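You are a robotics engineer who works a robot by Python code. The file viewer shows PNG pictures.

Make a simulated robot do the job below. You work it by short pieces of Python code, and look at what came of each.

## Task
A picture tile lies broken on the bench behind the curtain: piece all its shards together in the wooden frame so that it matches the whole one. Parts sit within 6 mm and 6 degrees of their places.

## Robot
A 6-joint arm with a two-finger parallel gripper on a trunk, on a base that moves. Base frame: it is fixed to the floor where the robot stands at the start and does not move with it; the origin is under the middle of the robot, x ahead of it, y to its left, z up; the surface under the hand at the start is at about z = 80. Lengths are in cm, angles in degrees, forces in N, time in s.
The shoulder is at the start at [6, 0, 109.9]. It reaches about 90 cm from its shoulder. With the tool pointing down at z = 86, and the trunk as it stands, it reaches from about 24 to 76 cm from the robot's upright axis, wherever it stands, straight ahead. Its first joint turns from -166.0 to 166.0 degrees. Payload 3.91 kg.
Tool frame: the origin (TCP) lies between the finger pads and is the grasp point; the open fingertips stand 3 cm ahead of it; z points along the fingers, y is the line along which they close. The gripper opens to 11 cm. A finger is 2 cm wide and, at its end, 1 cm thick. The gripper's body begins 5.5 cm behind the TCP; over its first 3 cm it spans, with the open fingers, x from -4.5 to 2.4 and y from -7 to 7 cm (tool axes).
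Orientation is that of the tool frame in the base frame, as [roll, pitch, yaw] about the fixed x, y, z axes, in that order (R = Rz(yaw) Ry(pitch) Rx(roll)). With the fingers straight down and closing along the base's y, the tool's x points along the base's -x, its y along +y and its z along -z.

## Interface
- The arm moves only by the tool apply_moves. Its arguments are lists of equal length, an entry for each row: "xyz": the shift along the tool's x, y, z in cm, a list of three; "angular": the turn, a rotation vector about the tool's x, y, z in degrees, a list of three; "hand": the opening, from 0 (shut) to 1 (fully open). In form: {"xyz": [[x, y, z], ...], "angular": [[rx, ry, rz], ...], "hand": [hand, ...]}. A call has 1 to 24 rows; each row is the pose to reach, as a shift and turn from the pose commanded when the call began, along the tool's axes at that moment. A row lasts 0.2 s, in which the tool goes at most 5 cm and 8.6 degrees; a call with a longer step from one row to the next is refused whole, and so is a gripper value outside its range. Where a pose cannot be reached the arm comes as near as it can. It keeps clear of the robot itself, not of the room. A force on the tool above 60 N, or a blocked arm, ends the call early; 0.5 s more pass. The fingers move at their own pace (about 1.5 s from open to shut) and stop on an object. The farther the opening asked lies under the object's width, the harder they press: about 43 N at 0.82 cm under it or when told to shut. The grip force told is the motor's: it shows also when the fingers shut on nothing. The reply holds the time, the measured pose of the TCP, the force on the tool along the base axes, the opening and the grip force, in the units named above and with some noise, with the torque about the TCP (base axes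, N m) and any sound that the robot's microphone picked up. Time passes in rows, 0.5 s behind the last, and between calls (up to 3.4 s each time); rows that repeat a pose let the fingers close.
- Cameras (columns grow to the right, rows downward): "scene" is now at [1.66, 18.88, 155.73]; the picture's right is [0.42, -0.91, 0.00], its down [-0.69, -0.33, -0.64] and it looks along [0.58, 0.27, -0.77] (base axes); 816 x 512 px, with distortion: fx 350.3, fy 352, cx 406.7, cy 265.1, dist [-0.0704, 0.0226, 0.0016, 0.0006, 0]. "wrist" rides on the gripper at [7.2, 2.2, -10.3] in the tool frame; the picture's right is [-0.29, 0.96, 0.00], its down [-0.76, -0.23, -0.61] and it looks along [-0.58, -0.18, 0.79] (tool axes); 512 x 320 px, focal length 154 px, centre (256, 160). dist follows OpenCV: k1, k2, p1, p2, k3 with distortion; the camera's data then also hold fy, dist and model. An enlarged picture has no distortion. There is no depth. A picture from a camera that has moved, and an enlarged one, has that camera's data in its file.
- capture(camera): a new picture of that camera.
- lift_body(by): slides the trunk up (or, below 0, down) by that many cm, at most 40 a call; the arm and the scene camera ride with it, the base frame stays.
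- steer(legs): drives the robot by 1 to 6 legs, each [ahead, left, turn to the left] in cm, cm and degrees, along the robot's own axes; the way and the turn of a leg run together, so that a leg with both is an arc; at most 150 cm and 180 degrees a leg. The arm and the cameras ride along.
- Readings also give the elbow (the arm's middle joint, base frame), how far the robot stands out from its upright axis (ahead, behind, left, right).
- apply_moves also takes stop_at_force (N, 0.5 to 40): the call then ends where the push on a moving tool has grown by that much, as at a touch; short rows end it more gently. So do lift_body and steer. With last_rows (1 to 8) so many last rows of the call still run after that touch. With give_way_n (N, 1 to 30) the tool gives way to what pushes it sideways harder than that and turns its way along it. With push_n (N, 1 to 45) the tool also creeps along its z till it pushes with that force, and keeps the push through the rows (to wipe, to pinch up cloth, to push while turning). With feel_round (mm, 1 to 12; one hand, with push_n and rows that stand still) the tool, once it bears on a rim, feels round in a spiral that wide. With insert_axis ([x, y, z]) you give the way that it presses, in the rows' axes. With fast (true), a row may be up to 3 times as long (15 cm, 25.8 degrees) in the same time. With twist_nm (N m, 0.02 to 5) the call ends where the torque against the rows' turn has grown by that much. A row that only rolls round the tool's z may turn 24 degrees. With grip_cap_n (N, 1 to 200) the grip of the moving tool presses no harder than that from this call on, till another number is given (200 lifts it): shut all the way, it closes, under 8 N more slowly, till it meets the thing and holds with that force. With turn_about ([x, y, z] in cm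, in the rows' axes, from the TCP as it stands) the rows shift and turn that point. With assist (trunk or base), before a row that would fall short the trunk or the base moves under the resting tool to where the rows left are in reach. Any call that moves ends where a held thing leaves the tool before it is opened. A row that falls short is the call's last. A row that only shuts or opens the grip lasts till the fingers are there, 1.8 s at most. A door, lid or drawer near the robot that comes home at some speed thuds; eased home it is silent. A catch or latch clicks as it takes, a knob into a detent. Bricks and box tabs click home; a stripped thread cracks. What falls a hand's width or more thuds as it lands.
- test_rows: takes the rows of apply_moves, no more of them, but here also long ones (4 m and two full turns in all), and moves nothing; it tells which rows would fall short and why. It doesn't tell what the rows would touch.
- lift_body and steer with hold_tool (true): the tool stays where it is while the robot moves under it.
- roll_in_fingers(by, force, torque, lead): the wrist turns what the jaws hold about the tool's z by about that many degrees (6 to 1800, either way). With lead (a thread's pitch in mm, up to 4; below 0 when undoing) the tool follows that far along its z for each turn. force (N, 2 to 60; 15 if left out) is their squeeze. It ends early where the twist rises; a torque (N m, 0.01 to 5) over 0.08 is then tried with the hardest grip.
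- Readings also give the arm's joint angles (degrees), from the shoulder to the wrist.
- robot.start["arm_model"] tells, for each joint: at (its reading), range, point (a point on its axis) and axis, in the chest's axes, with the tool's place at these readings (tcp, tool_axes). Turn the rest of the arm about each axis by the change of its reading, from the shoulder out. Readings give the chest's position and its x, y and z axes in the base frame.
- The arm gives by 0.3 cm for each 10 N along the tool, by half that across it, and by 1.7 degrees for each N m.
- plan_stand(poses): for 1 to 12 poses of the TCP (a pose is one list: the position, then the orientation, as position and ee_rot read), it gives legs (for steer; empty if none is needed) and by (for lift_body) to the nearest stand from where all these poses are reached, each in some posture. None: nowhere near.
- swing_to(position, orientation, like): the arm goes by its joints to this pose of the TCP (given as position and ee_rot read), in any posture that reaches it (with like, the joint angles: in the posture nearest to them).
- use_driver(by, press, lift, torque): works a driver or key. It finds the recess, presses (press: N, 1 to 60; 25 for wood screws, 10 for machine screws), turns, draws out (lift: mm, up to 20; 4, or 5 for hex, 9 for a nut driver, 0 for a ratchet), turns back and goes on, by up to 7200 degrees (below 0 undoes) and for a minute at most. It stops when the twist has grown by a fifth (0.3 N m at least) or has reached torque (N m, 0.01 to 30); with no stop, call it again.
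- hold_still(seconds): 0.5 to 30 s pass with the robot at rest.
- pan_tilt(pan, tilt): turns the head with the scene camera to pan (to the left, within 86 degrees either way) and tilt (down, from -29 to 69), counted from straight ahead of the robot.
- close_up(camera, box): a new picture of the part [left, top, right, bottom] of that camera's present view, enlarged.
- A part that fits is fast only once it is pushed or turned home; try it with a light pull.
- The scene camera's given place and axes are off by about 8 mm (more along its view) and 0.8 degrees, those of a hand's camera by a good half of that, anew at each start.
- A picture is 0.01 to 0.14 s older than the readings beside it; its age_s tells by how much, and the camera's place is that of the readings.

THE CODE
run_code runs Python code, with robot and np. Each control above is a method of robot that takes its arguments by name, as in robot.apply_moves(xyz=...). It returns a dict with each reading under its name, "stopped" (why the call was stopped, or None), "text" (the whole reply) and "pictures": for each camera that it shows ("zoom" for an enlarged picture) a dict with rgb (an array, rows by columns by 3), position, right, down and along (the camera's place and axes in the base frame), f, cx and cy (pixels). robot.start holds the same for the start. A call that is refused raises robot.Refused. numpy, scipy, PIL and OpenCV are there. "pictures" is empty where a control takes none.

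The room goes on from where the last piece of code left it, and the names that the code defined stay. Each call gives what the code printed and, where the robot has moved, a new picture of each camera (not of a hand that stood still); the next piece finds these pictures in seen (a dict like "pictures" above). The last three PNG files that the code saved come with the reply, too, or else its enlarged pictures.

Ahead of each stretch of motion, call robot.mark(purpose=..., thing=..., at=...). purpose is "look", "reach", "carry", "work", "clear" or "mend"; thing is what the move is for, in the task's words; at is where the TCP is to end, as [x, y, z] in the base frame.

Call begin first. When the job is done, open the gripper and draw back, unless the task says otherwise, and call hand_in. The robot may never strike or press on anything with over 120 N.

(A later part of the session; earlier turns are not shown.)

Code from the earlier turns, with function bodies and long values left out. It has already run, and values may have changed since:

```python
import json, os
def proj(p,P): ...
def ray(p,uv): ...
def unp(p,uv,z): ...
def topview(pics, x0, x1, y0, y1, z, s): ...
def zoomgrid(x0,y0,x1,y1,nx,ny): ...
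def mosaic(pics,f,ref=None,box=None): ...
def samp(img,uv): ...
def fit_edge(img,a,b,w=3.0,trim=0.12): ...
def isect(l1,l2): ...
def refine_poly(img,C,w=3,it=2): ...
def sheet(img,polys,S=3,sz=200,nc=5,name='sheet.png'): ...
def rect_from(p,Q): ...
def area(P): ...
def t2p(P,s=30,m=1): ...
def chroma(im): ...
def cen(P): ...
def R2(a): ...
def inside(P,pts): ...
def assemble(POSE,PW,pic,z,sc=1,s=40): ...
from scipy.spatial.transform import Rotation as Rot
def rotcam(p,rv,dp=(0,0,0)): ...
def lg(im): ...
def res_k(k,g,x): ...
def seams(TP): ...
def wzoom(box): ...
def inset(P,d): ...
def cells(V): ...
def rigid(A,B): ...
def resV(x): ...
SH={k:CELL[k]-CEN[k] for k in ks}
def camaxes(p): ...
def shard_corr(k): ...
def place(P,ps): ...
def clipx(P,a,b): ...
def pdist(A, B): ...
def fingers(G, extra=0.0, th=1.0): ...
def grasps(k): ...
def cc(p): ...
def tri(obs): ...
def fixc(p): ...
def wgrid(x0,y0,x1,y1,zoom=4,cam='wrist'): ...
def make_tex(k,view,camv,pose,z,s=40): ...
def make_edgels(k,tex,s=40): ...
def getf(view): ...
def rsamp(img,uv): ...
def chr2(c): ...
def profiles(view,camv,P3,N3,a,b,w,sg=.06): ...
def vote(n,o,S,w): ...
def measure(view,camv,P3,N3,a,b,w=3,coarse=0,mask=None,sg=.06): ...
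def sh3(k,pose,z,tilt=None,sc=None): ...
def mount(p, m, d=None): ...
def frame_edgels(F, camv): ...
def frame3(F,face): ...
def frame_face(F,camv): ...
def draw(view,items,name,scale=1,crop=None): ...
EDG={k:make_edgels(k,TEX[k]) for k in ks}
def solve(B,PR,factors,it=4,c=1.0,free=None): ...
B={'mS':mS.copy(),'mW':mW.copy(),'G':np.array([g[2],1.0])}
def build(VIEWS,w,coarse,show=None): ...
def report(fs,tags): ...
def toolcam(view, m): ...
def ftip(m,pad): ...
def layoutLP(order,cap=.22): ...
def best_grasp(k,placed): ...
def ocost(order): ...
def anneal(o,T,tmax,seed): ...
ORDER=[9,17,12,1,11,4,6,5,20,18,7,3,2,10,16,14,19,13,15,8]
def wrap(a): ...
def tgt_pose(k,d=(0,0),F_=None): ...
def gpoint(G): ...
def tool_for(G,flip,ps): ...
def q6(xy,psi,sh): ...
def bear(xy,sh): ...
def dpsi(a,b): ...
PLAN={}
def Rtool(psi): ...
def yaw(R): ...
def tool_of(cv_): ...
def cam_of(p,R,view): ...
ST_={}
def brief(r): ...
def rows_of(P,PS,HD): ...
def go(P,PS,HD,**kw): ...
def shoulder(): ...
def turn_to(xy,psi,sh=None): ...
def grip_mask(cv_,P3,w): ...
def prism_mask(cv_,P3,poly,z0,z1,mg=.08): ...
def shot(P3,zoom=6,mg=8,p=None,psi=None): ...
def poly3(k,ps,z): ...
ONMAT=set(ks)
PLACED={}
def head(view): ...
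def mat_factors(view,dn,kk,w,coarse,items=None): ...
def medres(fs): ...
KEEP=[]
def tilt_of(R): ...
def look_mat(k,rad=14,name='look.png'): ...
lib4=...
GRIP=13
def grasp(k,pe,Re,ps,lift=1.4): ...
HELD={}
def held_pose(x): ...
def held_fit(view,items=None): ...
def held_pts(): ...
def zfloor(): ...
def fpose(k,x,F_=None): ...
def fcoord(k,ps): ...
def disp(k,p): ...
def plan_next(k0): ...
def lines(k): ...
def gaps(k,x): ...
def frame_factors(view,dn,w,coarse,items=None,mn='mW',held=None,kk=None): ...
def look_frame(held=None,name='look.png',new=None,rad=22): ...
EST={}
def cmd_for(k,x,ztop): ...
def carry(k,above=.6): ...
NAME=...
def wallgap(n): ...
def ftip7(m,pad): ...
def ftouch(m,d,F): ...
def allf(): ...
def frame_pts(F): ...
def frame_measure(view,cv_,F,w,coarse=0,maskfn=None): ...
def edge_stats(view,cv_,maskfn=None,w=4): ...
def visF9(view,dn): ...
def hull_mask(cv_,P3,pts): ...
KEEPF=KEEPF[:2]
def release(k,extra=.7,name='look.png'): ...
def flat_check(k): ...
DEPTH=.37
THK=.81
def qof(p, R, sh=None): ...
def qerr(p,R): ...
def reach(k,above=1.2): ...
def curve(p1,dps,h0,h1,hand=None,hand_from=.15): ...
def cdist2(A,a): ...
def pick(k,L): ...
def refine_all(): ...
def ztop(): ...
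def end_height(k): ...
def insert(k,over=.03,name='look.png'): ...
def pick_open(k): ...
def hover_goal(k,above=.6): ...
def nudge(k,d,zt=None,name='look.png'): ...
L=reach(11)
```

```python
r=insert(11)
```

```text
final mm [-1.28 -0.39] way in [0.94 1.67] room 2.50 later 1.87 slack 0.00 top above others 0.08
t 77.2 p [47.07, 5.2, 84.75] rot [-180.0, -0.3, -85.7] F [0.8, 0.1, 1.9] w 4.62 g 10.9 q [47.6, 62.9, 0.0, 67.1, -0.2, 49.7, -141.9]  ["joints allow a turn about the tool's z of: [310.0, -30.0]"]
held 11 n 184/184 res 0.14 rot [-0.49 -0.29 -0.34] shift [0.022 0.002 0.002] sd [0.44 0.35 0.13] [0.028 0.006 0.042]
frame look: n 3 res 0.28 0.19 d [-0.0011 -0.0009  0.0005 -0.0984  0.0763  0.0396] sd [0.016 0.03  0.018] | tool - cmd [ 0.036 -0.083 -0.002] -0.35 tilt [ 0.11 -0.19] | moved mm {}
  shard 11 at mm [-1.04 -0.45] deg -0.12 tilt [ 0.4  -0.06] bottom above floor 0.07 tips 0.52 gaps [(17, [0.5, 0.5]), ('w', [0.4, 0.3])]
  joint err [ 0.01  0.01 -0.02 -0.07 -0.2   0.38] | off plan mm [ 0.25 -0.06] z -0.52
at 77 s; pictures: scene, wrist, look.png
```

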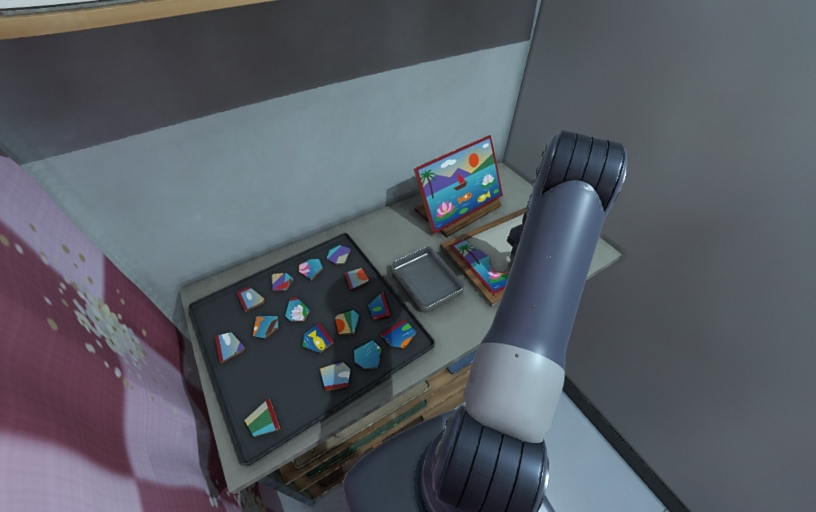

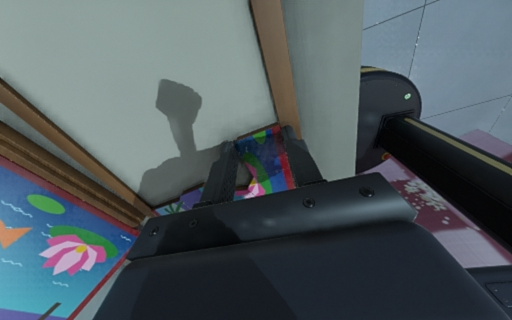

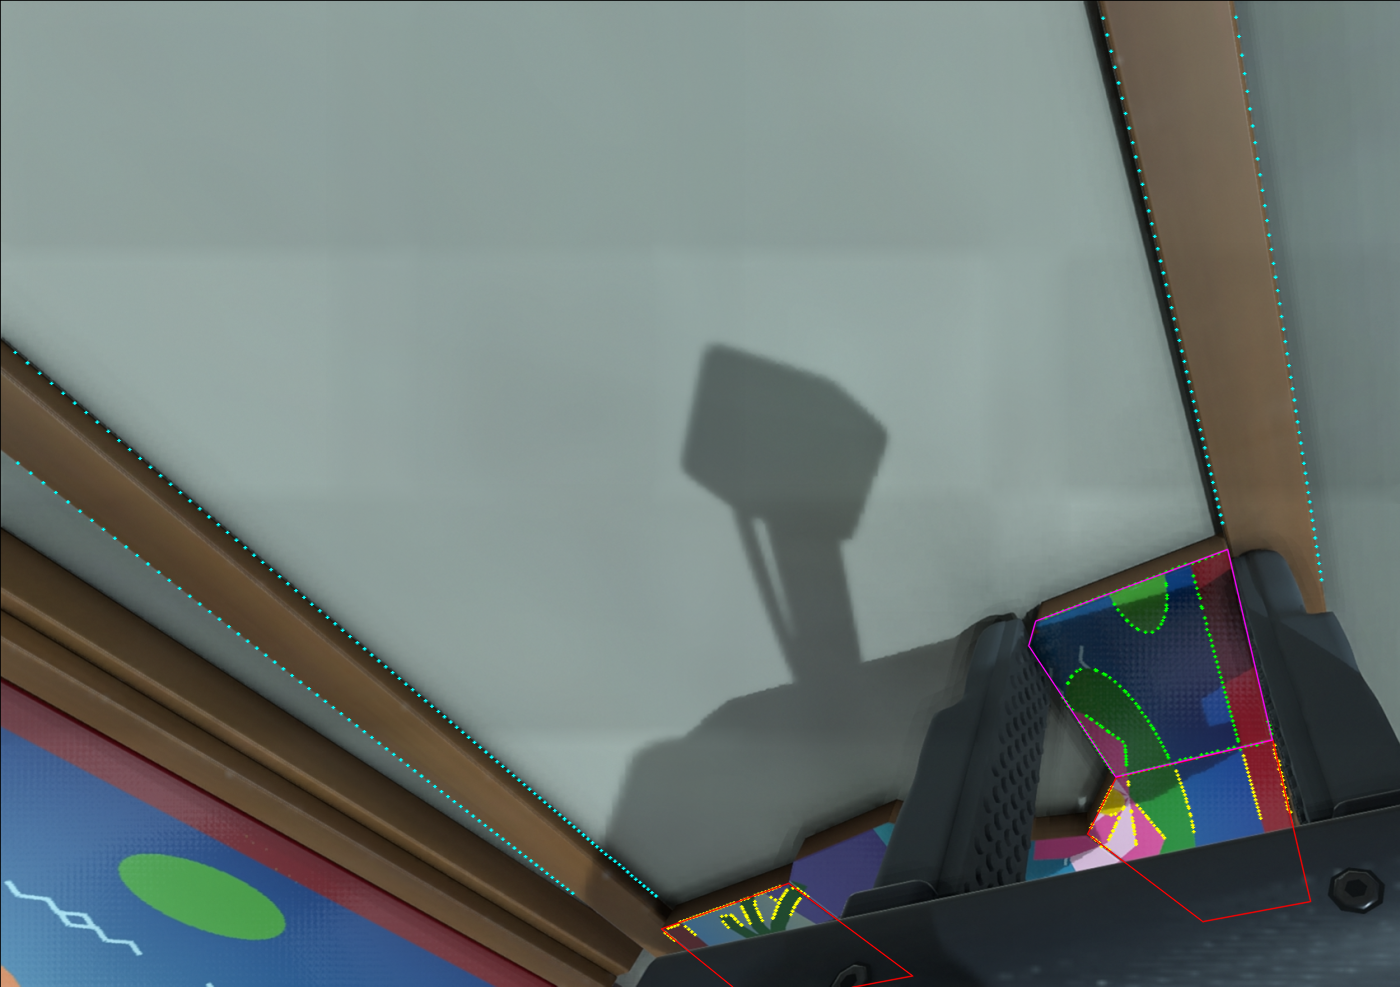

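```python
def insert(k,over=.02,name='look.png',dz=.04,d=None,e=None):
    d0,e0,cl,cm,sl=plan_next(k); d=d0 if d is None else np.array(d); e=e0 if e is None else np.array(e); zt=end_height(k)
    if PLAN[k]['G']['under']&set(PLACED):   # underside near the rim's top: keep off the walls
        for j,n,g_ in lines(k):
            if j=='w' and g_-n@d<.06: d=d-n*(.06-(g_-n@d))
    print('final mm',(10*d).round(2),'way in',(10*e).round(2),'room %.2f later %.2f slack %.2f'%(10*cl,10*cm,10*sl),'top above others %.2f'%(zt-ztop()))
    z0=EST['c'][2]; ztouch=ztop()+THK
    seq=[(e,max(ztouch+.2,z0-.4)),(e,max(zt,ztouch-.12))]
    if zt<ztouch-.45: seq+=[(e,zt+.12)]
    L_=np.linalg.norm(e-d); d2=d+(d-e)/max(L_,1e-6)*over
    seq+=[(e,zt),((e+d2)/2,zt),(d2,zt)] if L_>.03 else [(d,zt)]
    C=[cmd_for(k,x,z+dz) for x,z in seq]; EST['d']=d; EST['zt']=zt
    r=go([c[0] for c in C],[c[1] for c in C],[0]*len(C),stop_at_force=7)
    look_frame(held=k,name=name); print('  joint err',qerr(EST['p'],EST['R']),'| off plan mm',(10*(EST['x'][:2]-d)).round(2),'z %.2f'%(10*(EST['c'][2]-zt))); return r
def pick(k,L):
    grasp(k,*L); v=shot(held_pts()); held_fit(v); print('  grip depth %.2f'%(3-HELD['t'][2])); HELD['R1'],HELD['t1']=HELD['R'],HELD['t']
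    assert ST_['r']['grasp_force']>8 and abs(ST_['r']['gripper_width']-(PLAN[k]['G']['y1']-PLAN[k]['G']['y0']))<.3 and 3-HELD['t'][2]>.2
def reach(k,above=1.2):
    xy,psi=tool_for(PLAN[k]['G'],PLAN[k]['flip'],B['p%d'%k]); goal=np.r_[xy,B['G'][0]+3+above]
    P,PS,HD,low=curve(goal,turn_to(xy,psi),9,6.5,hand=pick_open(k)); P=list(P);PS=list(PS)
    t=robot.test_rows(**rows_of(P[:24],PS[:24],HD[:24]))['text']; print('reach rows',len(P),'low %.1f'%low,t); assert low>83.8 and t.startswith('every row')
    robot.mark(purpose='reach',thing=NAME[k],at=np.r_[xy,B['G'][0]+3-DEPTH].round(1).tolist()); r=go(P,PS,HD); assert not r['stopped']
    out=look_mat(k,name=None); assert np.linalg.norm(out[0]-ST_['p'])<.5; return out
def hover_ok(k):
    assert not ST_['r']['stopped'] and np.linalg.norm(HELD['t']-HELD['t1'])<.1 and np.abs(tilt_of(EST['Rs'])).max()<1.2 and medres(KEEPF[-1][2])<.5 and np.linalg.norm(EST['p']-ST_['p'])<.4
def let_go(k):
    r=release(k,name=None); flat_check(k); assert min(min(v) for _,v in gaps(k,B['f%d'%k]))>-.5
def fetch(k):
    L=reach(k); pick(k,L); carry(k); look_frame(held=k); hover_ok(k)
let_go(11); fetch(4); r=insert(4)
```

```text
t 77.8 p [47.05, 5.2, 84.72] rot [-180.0, -0.2, -85.1] F [0.4, 0.3, 1.5] w 5.32 g 0.0 q [47.6, 62.9, 0.0, 67.0, -0.2, 49.8, -142.5]  ['mean force: [0.84, -0.5, 1.9]', "joints allow a turn about the tool's z of: [310.0, -30.0]"]
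frame look: n 5 res 0.2 0.21 d [-0.0007 -0.0004  0.0005  0.0791  0.0996  0.0784] sd [0.014 0.026 0.016] | tool - cmd [ 0.005 -0.05  -0.057] 0.11 tilt [ 0.16 -0.15] | moved mm {11: [np.float64(-0.2), np.float64(-0.1), np.float64(0.0)]}
placed 11: mm [-1.28 -0.52] deg -0.10 shift at release [-0.24 -0.07] 0.02 gaps [(17, [0.2, 0.2]), ('w', [0.4, 0.3])]
  flat? 11: tilt [0.15 0.5 ] top above floor 0.834 n 223/223 res 0.24
reach rows 17 low 87.1 every row is in reach
t 82.1 p [72.78, 55.99, 85.55] rot [180.0, -0.2, -177.6] F [0.5, 0.6, -0.2] w 7.25 g 0.0 q [-9.1, 73.9, 0.0, 41.0, 0.1, 65.1, 6.6]  ["joints allow a turn about the tool's z of: [160.0, -180.0]"]
mat look 4 n 4 res 0.34 0.28 shard moved [-0.001  0.001  0.   ] d [-0.      0.0009  0.0007 -0.0506  0.0669  0.0402] | tool - cmd [ 0.078  0.015 -0.027] 0.0 tilt [-0.01  0.  ]
t 84.7 p [72.63, 55.93, 85.34] rot [-179.9, -0.4, -177.6] F [-0.2, -0.2, -0.6] w 6.09 g 11.1 q [-9.0, 74.2, 0.0, 40.8, -0.1, 65.4, 6.6]  ["joints allow a turn about the tool's z of: [160.0, -180.0]"]
width expected 6.18
held 4 n 184/184 res 0.25 rot [ 0.01 -0.36 -0.02] shift [-0.072  0.007 -0.061] sd [0.31 0.41 0.13] [0.026 0.005 0.043]
  grip depth 0.43
carry rows 16 low over tray 87.0 every row is in reach
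t 89.1 p [51.88, 7.84, 85.96] rot [179.7, -0.3, -104.7] F [-0.4, 0.0, -1.0] w 6.09 g 11.2 q [42.3, 63.5, 0.0, 62.7, -0.3, 53.7, -117.6]  ["joints allow a turn about the tool's z of: [290.0, -50.0]"]
held 4 n 183/184 res 0.22 rot [-0.03 -0.29 -0.09] shift [-0.08   0.003 -0.057] sd [0.31 0.43 0.14] [0.027 0.005 0.045]
frame look: n 6 res 0.15 0.18 d [ 0.0005 -0.0008 -0.0029  0.1314 -0.002   0.0424] sd [0.017 0.017 0.011] | tool - cmd [ 0.014 -0.067 -0.09 ] -0.21 tilt [-0.18 -0.07] | moved mm {}
  shard 4 at mm [5.32 2.18] deg -0.14 tilt [ 0.14 -0.21] bottom above floor 1.36 tips 1.74 gaps [(1, [3.0, 2.9]), (11, [2.4, 2.4]), (12, [6.3, 6.2]), (17, [6.6, 6.6])]
final mm [-0.94 -0.85] way in [4.85 2.26] room 2.50 later 1.84 slack 0.00 top above others 0.56
t 90.6 p [51.46, 8.39, 85.26] rot [179.7, -0.3, -104.7] F [0.2, -0.5, -0.1] w 6.09 g 11.0 q [42.1, 63.5, 0.0, 64.4, -0.3, 52.2, -117.3]  ["joints allow a turn about the tool's z of: [290.0, -50.0]"]
held 4 n 183/184 res 0.26 rot [ 0.07 -0.28  0.  ] shift [-0.078  0.007 -0.056] sd [0.33 0.44 0.15] [0.027 0.005 0.045]
frame look: n 5 res 0.09 0.15 d [ 0.0004  0.0006 -0.0011 -0.06    0.0749  0.0144] sd [0.016 0.017 0.011] | tool - cmd [ 0.045 -0.095 -0.017] -0.38 tilt [-0.16 -0.07] | moved mm {}
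  shard 4 at mm [-0.8  -0.68] deg -0.27 tilt [ 0.02 -0.18] bottom above floor 0.71 tips 1.09 gaps [(1, [0.3, 0.3]), (11, [0.5, 0.4]), (12, [0.8, 0.6]), (17, [0.6, 0.6])]
  joint err [-0.02  0.17 -0.34 -0.21  0.24  0.52] | off plan mm [0.14 0.17] z 1.12
at 91 s; pictures: scene, wrist, look.png
```

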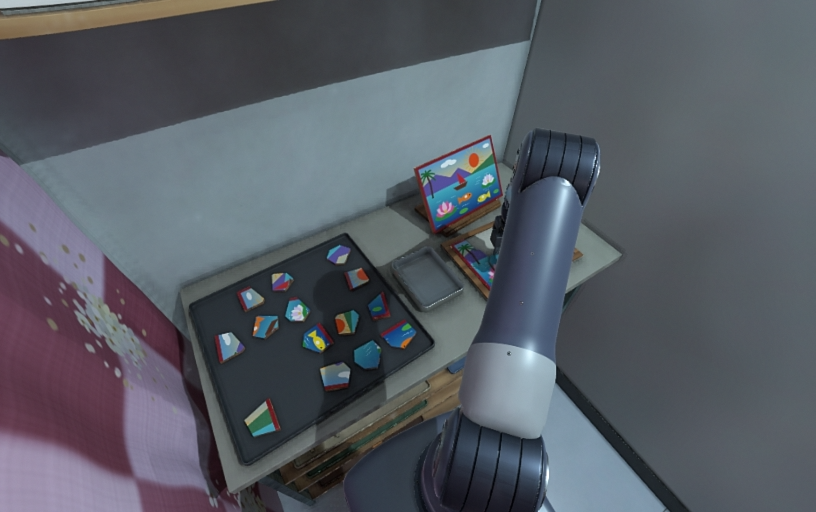

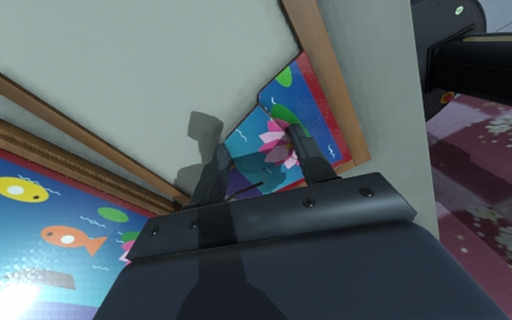

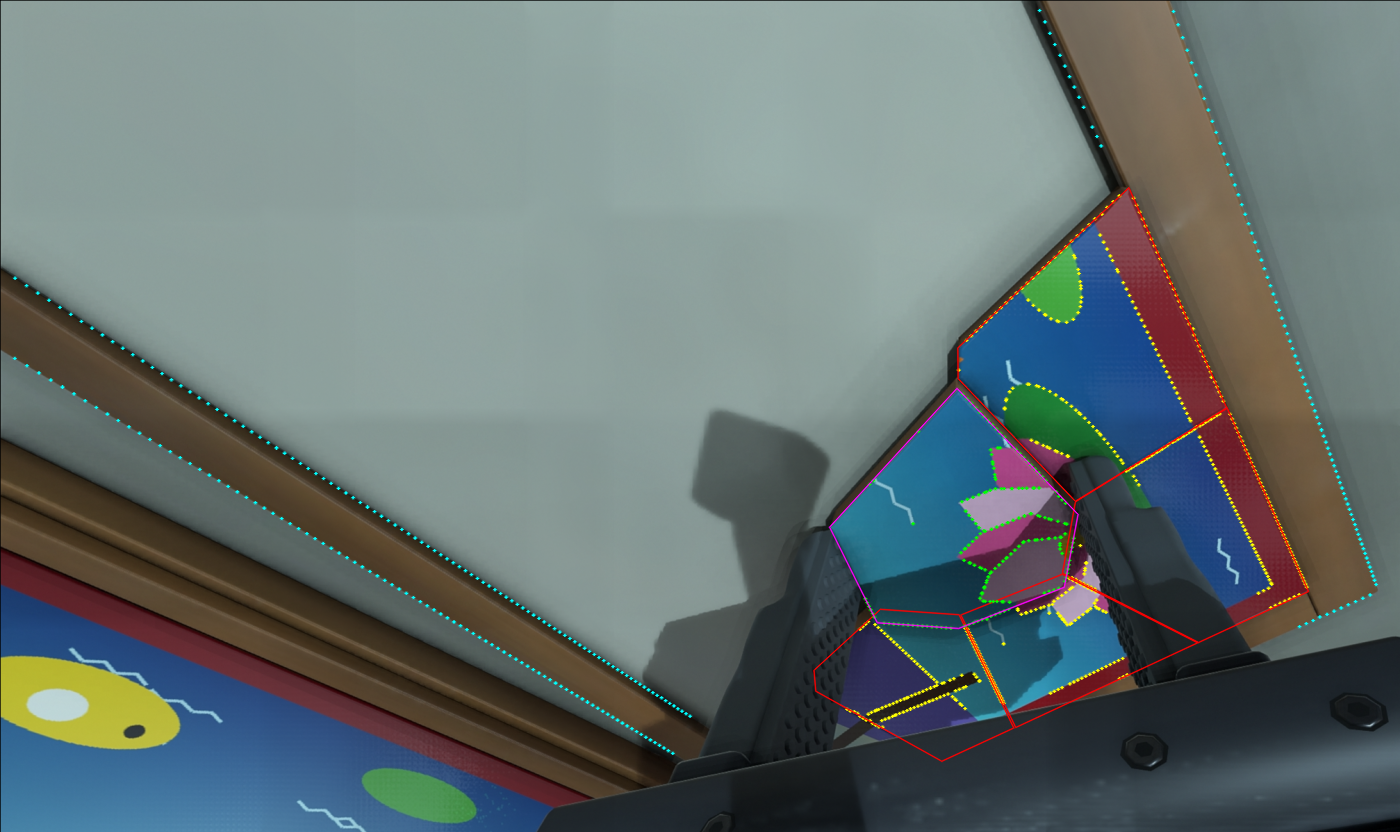

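```python
ZC={'pick':-.075,'place':-.005}; DEPTH=.35
def grasp(k,pe,Re,ps,lift=1.4):
    G=PLAN[k]['G']; xy,psi=tool_for(G,PLAN[k]['flip'],ps); des=np.r_[xy,B['G'][0]+3-DEPTH]
    p1=ST_['p']+des-pe
    if ZC['pick'] is not None: p1[2]=des[2]-ZC['pick']
    a1=ST_['psi']+wrap(psi-yaw(Re)); h=ST_['hand']; up=np.array([0,0,1.]); dz=ST_['p'][2]-p1[2]
    P=[p1+up*min(.65,dz*.5),p1+up*.15,p1,p1,p1+up*.4*lift,p1+up*lift]; HELD['zcmd']=p1[2]
    r=go(P,[a1]*6,[h,h,h,0,0,0],grip_cap_n=GRIP)
    R=Rtool(psi); Rs=np.eye(3); Rs[:2,:2]=R2(ps[2]); HELD.update(k=k,R0=R.T@Rs,t0=R.T@(np.r_[ps[:2],B['G'][0]]-des)); return r
def cmd_for(k,x,zt):
    ps=fpose(k,np.r_[x[:2],x[2] if len(x)>2 else 0]); da=wrap(ps[2]-yaw(EST['Rs'])); off=EST['c']-EST['p']
    tcp=np.r_[ps[:2]-R2(da)@off[:2],zt-off[2]]; p=ST_['p']+tcp-EST['p']
    if ZC['place'] is not None: p[2]=tcp[2]-ZC['place']
    return p,ST_['psi']+da
def release(k,extra=.7,name='look.png'):
    x=EST['x'].copy(); w=ST_['r']['gripper_width']; dz=min(0,EST['zt']-.02-EST['c'][2]); p=ST_['p']+[0,0,dz]
    robot.mark(purpose='clear',thing=NAME[k],at=p.round(1).tolist())
    r=go([p,p],[ST_['psi']]*2,[0,w+extra]) if dz<-.06 else go([ST_['p']],[ST_['psi']],[w+extra])
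    B['f%d'%k]=x.copy(); PLACED[k]=1; ONMAT.discard(k)
    look_frame(new=k,name=name); y=B['f%d'%k]
    print('placed %d: mm'%k,(10*y[:2]).round(2),'deg %.2f'%np.degrees(y[2]),'shift at release',(10*(y-x)[:2]).round(2),round(np.degrees((y-x)[2]),2),'gaps',gaps(k,y)); return r
def flat_check(k,verbose=True):
    view,dn,fs=KEEPF[-1]; cv_=mount(view,B['mW'],B[dn]); zt=ztop(); ps=fpose(k,B['f%d'%k]); P3,N3=sh3(k,ps,zt,sc=B['G'][1]); c=np.r_[ps[:2],zt]
    m=grip_mask(cv_,P3,view['st']['r']['gripper_width']+.1); Bh={'h':np.zeros(6)}; Ph={'h':(np.zeros(6),[.1,.1,.1,.5,.5,.5])}
    tr=lambda x,P:(P-c)@Rot.from_rotvec(x[:3]).as_matrix().T+c+x[3:]
    for w in(7,4,3):
        M=measure(view,cv_,tr(Bh['h'],P3[m]),N3[m],EDG[k]['a'][m],EDG[k]['b'][m],w=w); ok=M['ok']
        fn=lambda x:((proj(cv_,tr(x,P3[m][ok]))-M['q'][ok])*M['n'][ok]).sum(1); solve(Bh,Ph,[(['h'],fn,.3)],it=4,c=w/3)
    res=np.median(abs(fn(Bh['h']))); print('  flat? %d: tilt'%k,np.degrees(Bh['h'][:2]).round(2),'height %.3f'%Bh['h'][5],'n %d/%d res %.2f'%(ok.sum(),m.sum(),res))
    return abs(np.degrees(Bh['h'][:2])).max()<1.2 and abs(Bh['h'][5])<.1 and ok.sum()>.5*m.sum() and res<.5
def let_go(k):
    r=release(k,name='rel.png'); assert flat_check(k); assert min(min(v) for _,v in gaps(k,B['f%d'%k]))>-.5; os.remove('rel.png')
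let_go(4); fetch(6); r=insert(6,dz=0)
```

```text
t 91.3 p [51.52, 8.4, 85.14] rot [179.8, -0.2, -104.1] F [-0.1, -0.6, 1.2] w 6.78 g 0.1 q [42.1, 63.7, 0.0, 64.3, -0.3, 52.1, -117.9]  ["joints allow a turn about the tool's z of: [290.0, -50.0]"]
frame look: n 6 res 0.1 0.17 d [-0.0006 -0.0001  0.0002  0.0511  0.0788  0.0359] sd [0.016 0.017 0.011] | tool - cmd [-0.004 -0.101 -0.061] 0.12 tilt [-0.18 -0.04] | moved mm {4: [np.float64(-0.1), np.float64(-0.5), np.float64(0.3)]}
placed 4: mm [-0.93 -1.19] deg 0.02 shift at release [-0.13 -0.51] 0.29 gaps [(1, [0.5, 0.4]), (11, [-0.1, 0.0]), (12, [0.7, 0.7]), (17, [0.1, 0.2])]
  flat? 4: tilt [-0.39 -0.19] height 0.015 n 199/201 res 0.27
reach rows 20 low 86.7 every row is in reach
t 96.2 p [58.38, 81.19, 85.41] rot [179.9, -0.1, -79.8] F [0.1, -0.9, 0.6] w 8.40 g 0.0 q [-36.1, 68.2, 0.0, 53.5, 0.0, 58.4, -64.2]  ["joints allow a turn about the tool's z of: [230.0, -100.0]"]
mat look 6 n 3 res 0.39 0.52 shard moved [ 0.001  0.004 -0.   ] d [ 0.     -0.0005  0.     -0.0137  0.1569 -0.0602] | tool - cmd [ 0.105 -0.113 -0.046] -0.29 tilt [-0.05 -0.08]
t 99.1 p [58.18, 81.37, 85.31] rot [179.7, -0.1, -79.3] F [-1.5, -0.4, -1.7] w 7.29 g 11.3 q [-36.3, 68.2, 0.0, 53.5, 0.2, 58.4, -64.5]  ["joints allow a turn about the tool's z of: [230.0, -100.0]"]
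held 6 n 250/258 res 0.33 rot [ 1.23 -0.45  0.42] shift [0.067 0.009 0.048] sd [0.32 0.27 0.15] [0.009 0.005 0.022]
  grip depth 0.30
carry rows 20 low over tray 86.9 every row is in reach
t 104.1 p [63.38, 8.25, 86.07] rot [179.9, -0.1, -166.4] F [0.4, -0.2, -0.7] w 7.29 g 11.4 q [35.2, 77.0, 0.0, 33.0, -0.1, 70.1, -48.9]  ["joints allow a turn about the tool's z of: [220.0, -120.0]"]
held 6 n 250/258 res 0.21 rot [ 1.23 -0.25  0.53] shift [0.061 0.008 0.063] sd [0.36 0.28 0.17] [0.01  0.005 0.023]
frame look: n 4 res 0.18 0.22 d [ 0.0004  0.0006 -0.0015  0.0616 -0.0672  0.0612] sd [0.016 0.018 0.009] | tool - cmd [-0.16  -0.122 -0.034] 0.11 tilt [-0.03  0.04] | moved mm {}
  shard 6 at mm [ 3.85 -3.33] deg 0.00 tilt [-0.5  1.1] bottom above floor 1.40 tips 1.92 gaps [(1, [2.1, 2.0]), (9, [5.1, 5.0]), ('w', [4.2, 4.2])]
final mm [-1.46  0.15] way in [ 2.64 -1.67] room 2.50 later 1.86 slack 0.00 top above others 0.42
t 105.5 p [63.73, 8.7, 85.2] rot [179.9, -0.1, -166.4] F [0.7, -0.4, -0.4] w 7.29 g 11.2 q [34.6, 78.0, 0.0, 32.6, -0.1, 69.5, -48.2]  ["joints allow a turn about the tool's z of: [220.0, -120.0]"]
held 6 n 252/258 res 0.20 rot [0.81 0.33 0.38] shift [0.086 0.02  0.005] sd [0.35 0.29 0.17] [0.011 0.006 0.027]
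frame look: n 4 res 0.15 0.21 d [-0.0004 -0.0002  0.0006  0.0665 -0.1232  0.0207] sd [0.016 0.017 0.009] | tool - cmd [-0.06  -0.146 -0.031] 0.09 tilt [-0.11  0.04] | moved mm {}
  shard 6 at mm [-1.41  0.91] deg 0.14 tilt [0.25 0.82] bottom above floor 0.49 tips 0.95 gaps [(1, [1.8, 1.8]), (9, [0.4, 0.4]), ('w', [-0.2, 0.0])]
  joint err [ 0.13  0.19 -0.35 -0.03  0.28 -0.21] | off plan mm [0.05 0.76] z 0.34
at 105 s; pictures: scene, wrist, look.png
```

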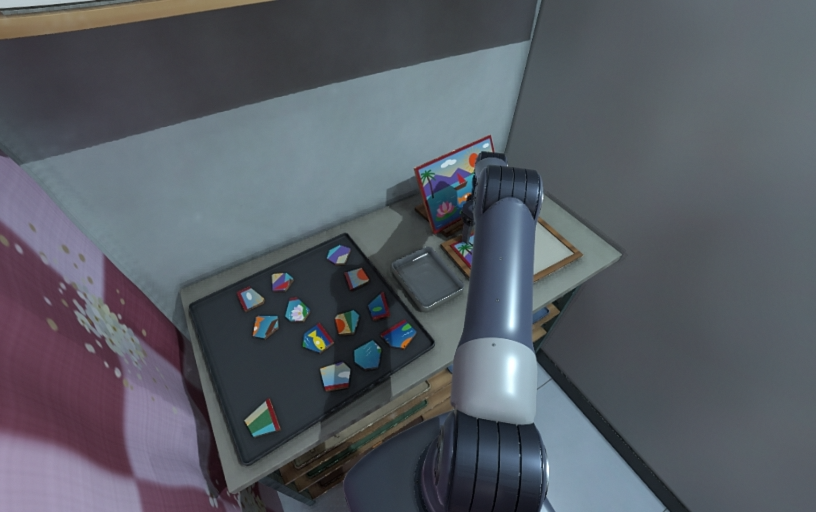

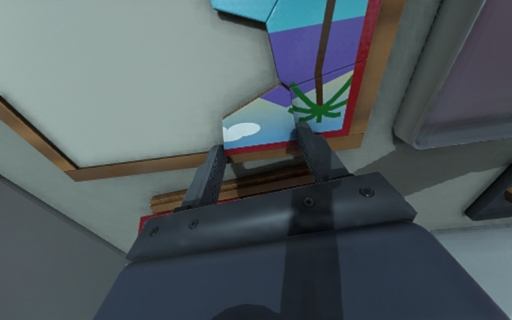

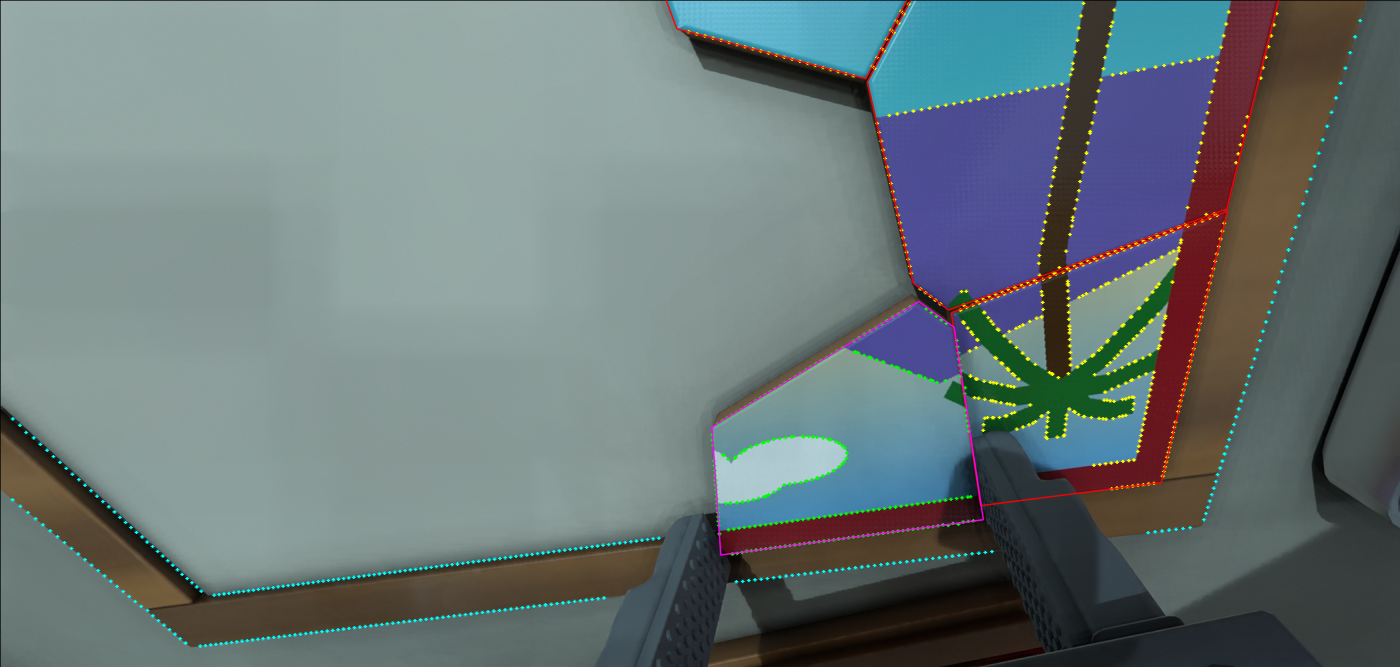

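```python
zt=EST['zt']; r=nudge(6,[-.145,-.02],zt=zt-.01); EST['zt']=zt
```

```text
t 106.0 p [63.74, 8.84, 85.15] rot [179.9, -0.1, -166.4] F [1.0, -0.6, -0.7] w 7.29 g 11.2 q [34.7, 77.9, 0.0, 33.0, -0.1, 69.2, -48.2]  ["joints allow a turn about the tool's z of: [220.0, -120.0]"]
held 6 n 250/258 res 0.23 rot [ 1.06 -0.16  0.42] shift [0.067 0.006 0.053] sd [0.35 0.28 0.16] [0.01  0.005 0.024]
frame look: n 4 res 0.16 0.21 d [ 0.0001  0.0005  0.0001  0.0615 -0.0405 -0.0279] sd [0.016 0.017 0.01 ] | tool - cmd [-0.031 -0.095  0.019] 0.23 tilt [-0.05  0.04] | moved mm {}
  shard 6 at mm [-1.78  0.36] deg 0.09 tilt [-0.35  0.96] bottom above floor 0.42 tips 0.93 gaps [(1, [1.2, 1.1]), (9, [0.0, 0.1]), ('w', [0.4, 0.5])]
  joint err [ 0.09  0.09 -0.22  0.    0.2  -0.32] | off plan mm [-0.33  0.56] z -0.26
at 106 s; pictures: scene, wrist, look.png
```

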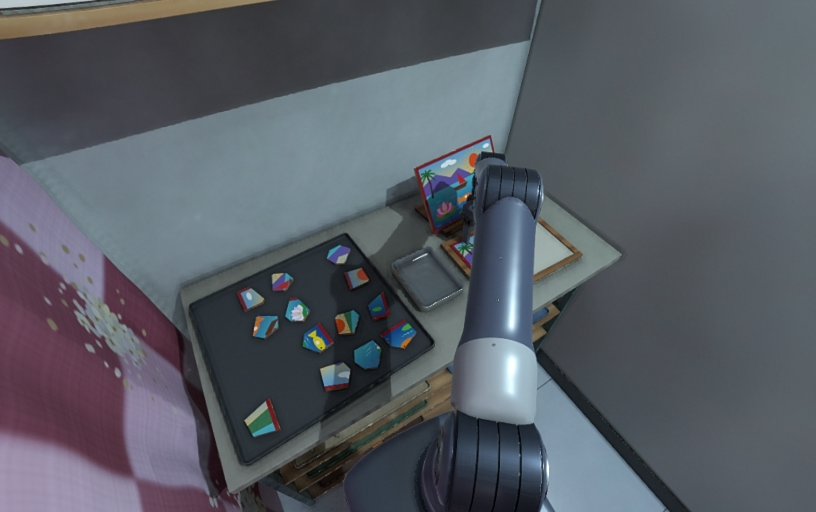

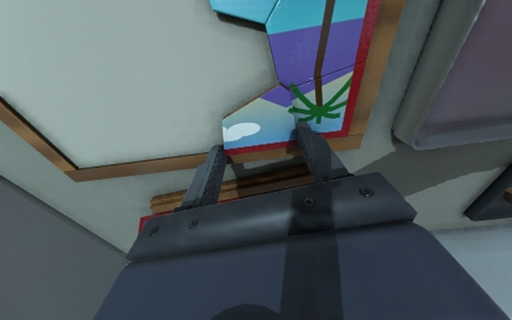

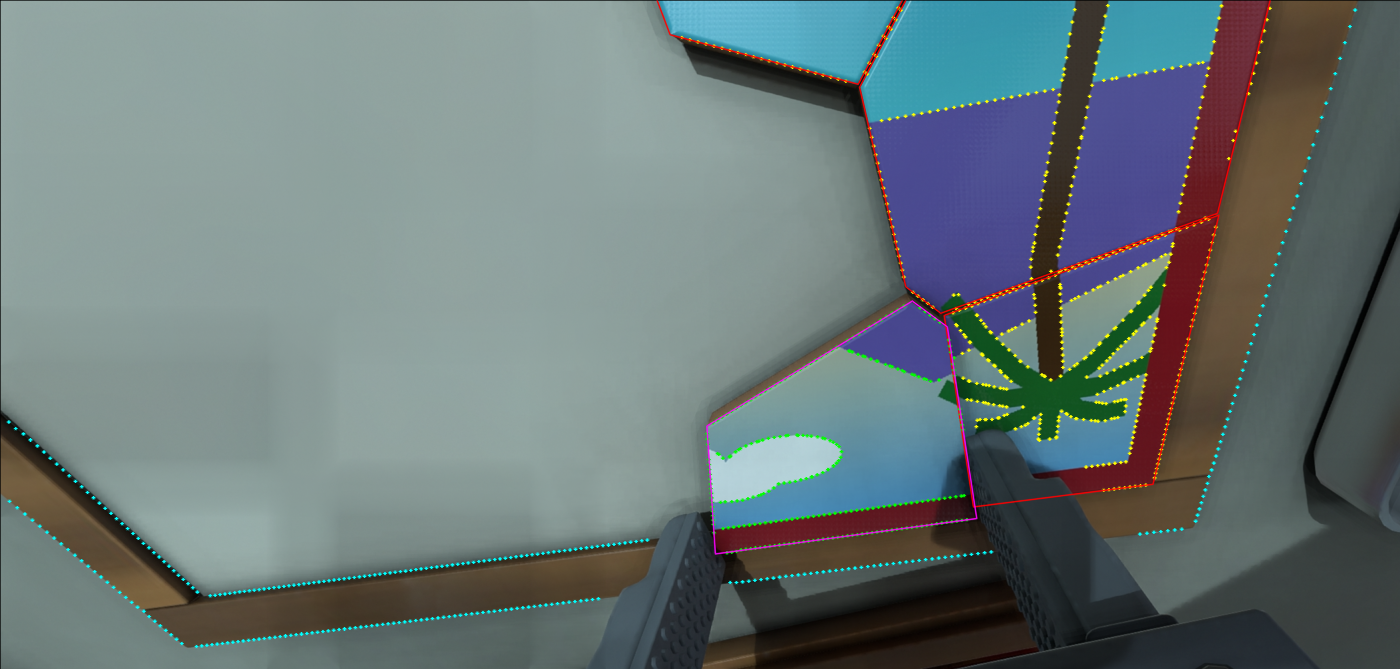

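```python
let_go(6); fetch(5); r=insert(5,dz=0)
```

```text
t 106.6 p [63.75, 8.84, 85.15] rot [179.9, -0.3, -167.0] F [0.6, 1.1, 0.7] w 7.98 g 0.1 q [34.7, 77.9, 0.0, 32.9, -0.1, 69.4, -47.7]  ['mean force: [-0.34, -0.26, -0.21]', "joints allow a turn about the tool's z of: [220.0, -120.0]"]
frame look: n 5 res 0.2 0.25 d [-0.0006 -0.0005  0.0002  0.1269 -0.0038  0.0665] sd [0.015 0.016 0.009] | tool - cmd [-0.022 -0.103  0.017] -0.25 tilt [-0.18  0.08] | moved mm {}
placed 6: mm [-1.94  0.29] deg 0.16 shift at release [-0.15 -0.07] 0.06 gaps [(1, [1.0, 0.9]), (9, [-0.2, -0.1]), ('w', [0.4, 0.6])]
  flat? 6: tilt [-0.58 -0.28] height -0.005 n 275/281 res 0.21
reach rows 20 low 87.4 every row is in reach
t 111.6 p [74.32, 47.25, 85.41] rot [179.9, 0.1, 69.0] F [-0.3, 0.2, 0.0] w 7.87 g 0.0 q [-1.2, 75.1, 0.0, 38.2, -0.2, 66.5, 112.2]  ["joints allow a turn about the tool's z of: [60.0, -280.0]"]
mat look 5 n 2 res 0.26 0.32 shard moved [ 0.    -0.     0.002] d [ 0.0002  0.0005 -0.0002 -0.1484  0.0238 -0.0724] | tool - cmd [ 0.06  -0.034 -0.015] -0.05 tilt [ 0.07 -0.18]
t 114.5 p [74.16, 47.37, 85.46] rot [-180.0, 0.3, 69.0] F [0.3, -0.1, 0.2] w 6.77 g 11.5 q [-1.3, 75.1, 0.0, 38.3, -0.3, 66.6, 112.3]  ["joints allow a turn about the tool's z of: [60.0, -280.0]"]
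held 5 n 214/215 res 0.25 rot [0.23 0.62 0.11] shift [0.082 0.006 0.038] sd [0.26 0.31 0.19] [0.014 0.006 0.027]
  grip depth 0.31
carry rows 23 low over tray 86.9 every row is in reach
t 120.3 p [57.41, 6.71, 86.1] rot [179.7, -0.2, -137.7] F [0.7, -0.2, -0.4] w 6.77 g 11.6 q [39.7, 70.2, 0.0, 47.6, -0.1, 62.3, -81.9]  ["joints allow a turn about the tool's z of: [250.0, -90.0]"]
held 5 n 213/214 res 0.38 rot [-0.13  1.11  0.02] shift [ 0.119  0.005 -0.024] sd [0.31 0.36 0.22] [0.016 0.008 0.031]
frame look: n 8 res 0.17 0.28 d [-0.0008 -0.0001 -0.0006  0.0687  0.1384  0.0475] sd [0.012 0.014 0.004] | tool - cmd [-0.024 -0.177 -0.032] 0.04 tilt [-0.2   0.09] | moved mm {}
  shard 5 at mm [ 3.48 -1.04] deg 0.12 tilt [1.1  0.56] bottom above floor 1.48 tips 1.92 gaps [(1, [4.9, 4.6]), (4, [2.4, 2.3]), (6, [4.1, 4.0])]
final mm [-1.35  0.73] way in [ 1.53 -0.24] room 2.50 later 1.85 slack 0.00 top above others 0.50
t 121.6 p [57.44, 7.12, 85.17] rot [179.8, -0.2, -137.8] F [0.8, -0.7, -1.3] w 6.77 g 11.5 q [39.3, 70.6, 0.0, 48.6, -0.1, 60.9, -81.5]  ["joints allow a turn about the tool's z of: [250.0, -90.0]"]
held 5 n 214/214 res 0.34 rot [0.04 1.04 0.12] shift [ 0.112  0.007 -0.018] sd [0.29 0.34 0.22] [0.015 0.007 0.029]
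frame look: n 8 res 0.19 0.28 d [0.     0.0001 0.0003 0.0434 0.0912 0.063 ] sd [0.013 0.013 0.004] | tool - cmd [-0.116 -0.182  0.031] 0.16 tilt [-0.12  0.02] | moved mm {}
  shard 5 at mm [-1.57 -0.06] deg 0.03 tilt [0.87 0.71] bottom above floor 0.58 tips 1.02 gaps [(1, [0.1, -0.1]), (4, [1.7, 1.6]), (6, [1.3, 1.2])]
  joint err [ 0.18  0.06 -0.2  -0.08  0.24 -0.3 ] | off plan mm [-0.23 -0.79] z 0.30
at 122 s; pictures: scene, wrist, look.png
```

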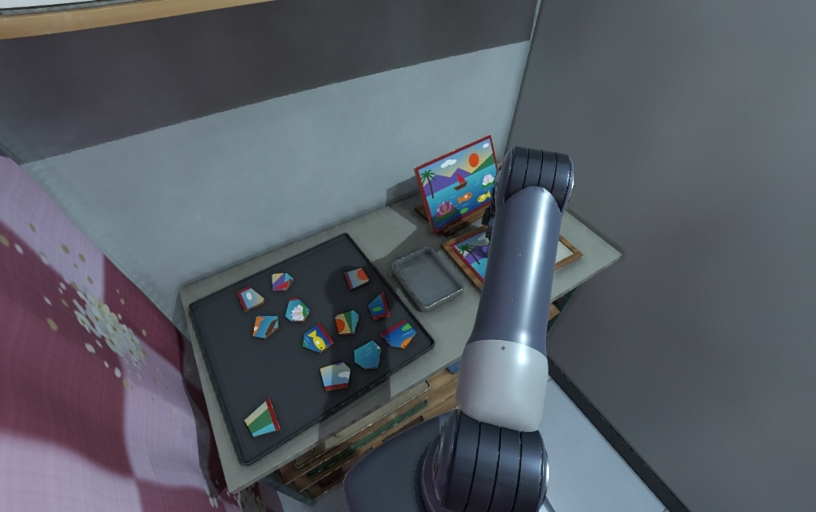

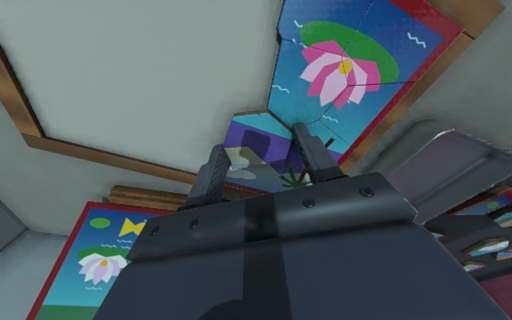

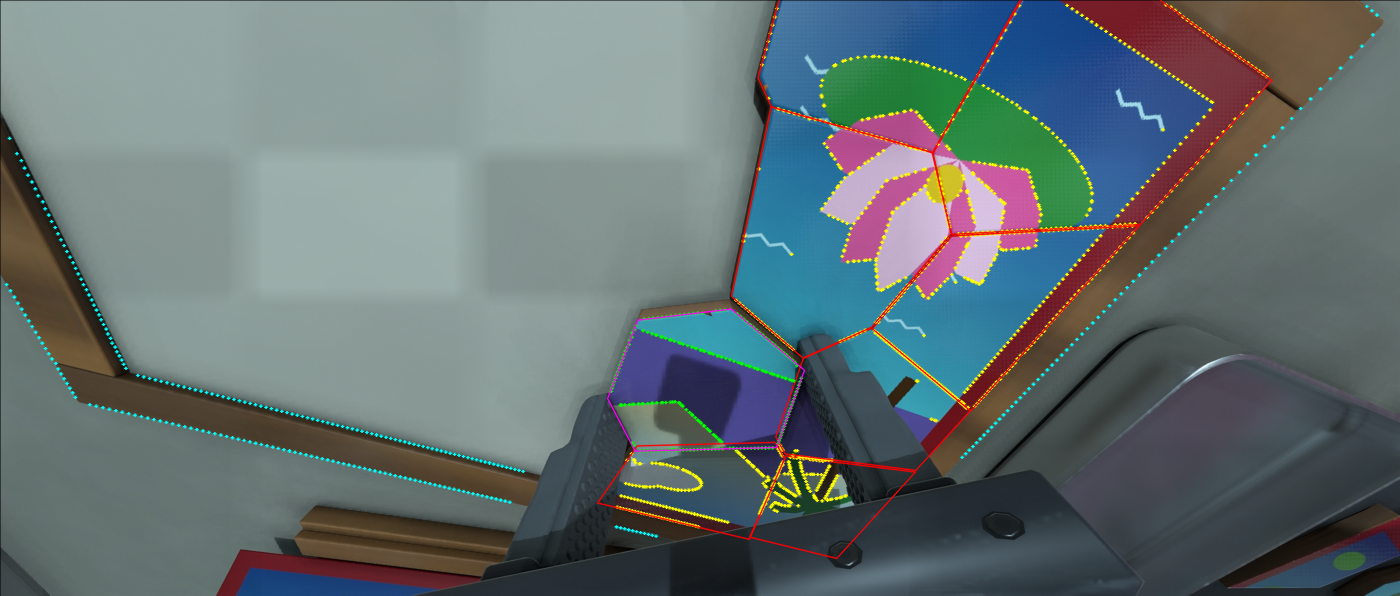

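```python
def later(k,x=None):
    B['f%d'%k]=(EST['x'] if x is None else np.array(x)).copy(); PLACED[k]=1; rest=[j for j in ORDER if j not in PLACED]
    o=plan_next(rest[0]) if rest else (0,0,0,1,0); del PLACED[k]; del B['f%d'%k]; return round(10*o[3],2),round(10*o[4],2)
print(later(5),later(5,np.r_[EST['d'],0]))
print({k:(B['f%d'%k]*[10,10,57.3]).round(2).tolist() for k in PLACED})
```

```text
(np.float64(1.74), np.float64(0.0)) (np.float64(1.85), np.float64(0.0))
{9: [-0.88, -1.38, -0.05], 17: [-0.9, -0.44, -0.16], 12: [-0.85, -0.85, -0.08], 1: [-0.55, -1.51, -0.3], 11: [-1.42, -0.51, -0.11], 4: [-0.97, -1.22, -0.01], 6: [-2.01, 0.3, 0.18]}
at 122 s; pictures: none, as the robot has not moved
```

```python
EDGH={}
def own_template(k,ps):
    view,dn,fs=KEEP[-1]; cv_=mount(view,B['mW'],B[dn]); E=EDG[k]; P3,N3=sh3(k,ps,B['G'][0],sc=B['G'][1]); m=grip_mask(cv_,P3,view['st']['r']['gripper_width'])
    M=measure(view,cv_,P3,N3,E['a'],E['b'],w=3,mask=m); Q=(unp(cv_,M['q'],B['G'][0])[:,:2]-ps[:2])@R2(ps[2])/B['G'][1]; dl=((Q-E['p'])*E['n']).sum(1); ok=M['ok']&(abs(dl)<.07)
    print('  own template n %d/%d; edge offsets mm'%(ok.sum(),len(ok)),[round(10*float(np.median(dl[ok&(E['e']==i)])),2) if (ok&(E['e']==i)).sum()>2 else None for i in range(len(SH[k]))])
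    if ok.sum()>.6*len(ok): EDGH[k]={n:v[ok] for n,v in dict(E,p=E['p']+dl[:,None]*E['n']).items()}
exec(lib4[lib4.index('def held_fit'):lib4.index('def held_pts')].replace("E=EDG[k]","E=EDGH.get(k,EDG[k])"))
def fetch(k):
    L=reach(k); own_template(k,L[2]); pick(k,L); carry(k); look_frame(held=k); hover_ok(k)
def put(k,**kw):
    r=insert(k,dz=0,**kw); print('  later room if left so',later(k)); return r
let_go(5); fetch(20); r=put(20)
```

```text
t 122.1 p [57.36, 7.09, 85.23] rot [179.8, -0.2, -138.3] F [0.0, -0.7, 0.1] w 7.48 g 0.1 q [39.2, 70.6, 0.0, 48.6, -0.2, 60.9, -80.9]  ['mean force: [-0.09, -0.36, 0.12]', "joints allow a turn about the tool's z of: [250.0, -90.0]"]
frame look: n 9 res 0.2 0.28 d [-0.0001 -0.0001 -0.0005  0.1552  0.1461 -0.0572] sd [0.013 0.014 0.005] | tool - cmd [-0.084 -0.088  0.046] -0.36 tilt [-0.17  0.02] | moved mm {5: [np.float64(-0.1), np.float64(0.4), np.float64(-0.2)]}
placed 5: mm [-1.68  0.36] deg -0.12 shift at release [-0.1   0.42] -0.15 gaps [(1, [0.1, 0.0]), (4, [2.0, 2.1]), (6, [0.9, 0.7])]
  flat? 5: tilt [-0.61  0.23] height 0.074 n 226/230 res 0.41
reach rows 19 low 86.4 every row is in reach
t 126.8 p [43.55, 42.82, 85.36] rot [-179.8, -0.1, 100.5] F [-0.2, 0.3, -0.8] w 7.12 g 0.0 q [5.7, 44.2, 0.0, 112.9, 0.2, 23.0, 73.5]  ["joints allow a turn about the tool's z of: [100.0, -240.0]"]
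mat look 20 n 4 res 0.27 0.3 shard moved [-0.    -0.005 -0.   ] d [-0.0005 -0.0004  0.0003 -0.0599 -0.0756 -0.0367] | tool - cmd [-0.047 -0.046  0.002] 0.18 tilt [-0.08 -0.02]
  own template n 245/247; edge offsets mm [0.01, -0.19, -0.1, 0.06, -0.1]
t 129.4 p [43.46, 42.79, 85.3] rot [-179.7, 0.1, 99.9] F [0.7, -0.3, -0.6] w 5.98 g 11.6 q [5.5, 44.5, 0.0, 112.5, -0.1, 23.3, 74.5]  ["joints allow a turn about the tool's z of: [100.0, -240.0]"]
held 20 n 221/222 res 0.10 rot [-0.   -0.11 -0.19] shift [-0.052 -0.011  0.033] sd [0.3  0.2  0.08] [0.011 0.003 0.019]
  grip depth 0.32
carry rows 24 low over tray 85.8 every row is in reach
t 135.3 p [48.26, -0.44, 86.19] rot [180.0, -0.1, -85.8] F [-0.4, -0.2, -1.0] w 5.98 g 11.5 q [50.4, 68.1, 0.0, 52.3, 0.0, 59.5, -144.9]  ["joints allow a turn about the tool's z of: [310.0, -20.0]"]
held 20 n 222/222 res 0.11 rot [-0.34  0.12 -0.25] shift [-0.049 -0.01   0.015] sd [0.35 0.24 0.09] [0.013 0.003 0.022]
frame look: n 5 res 0.16 0.19 d [-0.0006 -0.0006  0.0001  0.0584  0.0362  0.0463] sd [0.014 0.018 0.014] | tool - cmd [-0.059 -0.227  0.006] -0.3 tilt [0.01 0.05] | moved mm {}
  shard 20 at mm [2.38 0.93] deg -0.25 tilt [0.32 0.09] bottom above floor 1.48 tips 1.95 gaps [(11, [4.5, 4.6]), ('w', [1.9, 1.6])]
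final mm [-1.43 -0.58] way in [0.27 1.67] room 2.50 later 1.83 slack 0.00 top above others 0.08
t 136.8 p [48.11, -0.01, 84.81] rot [-180.0, 0.1, -85.2] F [0.0, -0.3, -0.2] w 5.98 g 11.3 q [50.3, 68.9, 0.0, 53.3, 0.0, 57.6, -145.2]  ["joints allow a turn about the tool's z of: [310.0, -20.0]"]
held 20 n 222/222 res 0.11 rot [-0.23  0.15 -0.22] shift [-0.049 -0.012  0.02 ] sd [0.34 0.23 0.09] [0.012 0.003 0.021]
frame look: n 4 res 0.17 0.17 d [ 0.0003  0.0007  0.0001  0.0934 -0.0479 -0.025 ] sd [0.015 0.02  0.015] | tool - cmd [-0.02  -0.16  -0.081] -0.1 tilt [0.03 0.04] | moved mm {}
  shard 20 at mm [-2.17 -0.3 ] deg 0.18 tilt [0.19 0.13] bottom above floor 0.04 tips 0.52 gaps [(11, [-0.1, -0.3]), ('w', [0.4, 0.6])]
  joint err [ 0.13  0.25 -0.38  0.06  0.14 -0.06] | off plan mm [-0.74  0.29] z -0.81
  later room if left so (np.float64(1.54), np.float64(0.0))
at 137 s; pictures: scene, wrist, look.png
```

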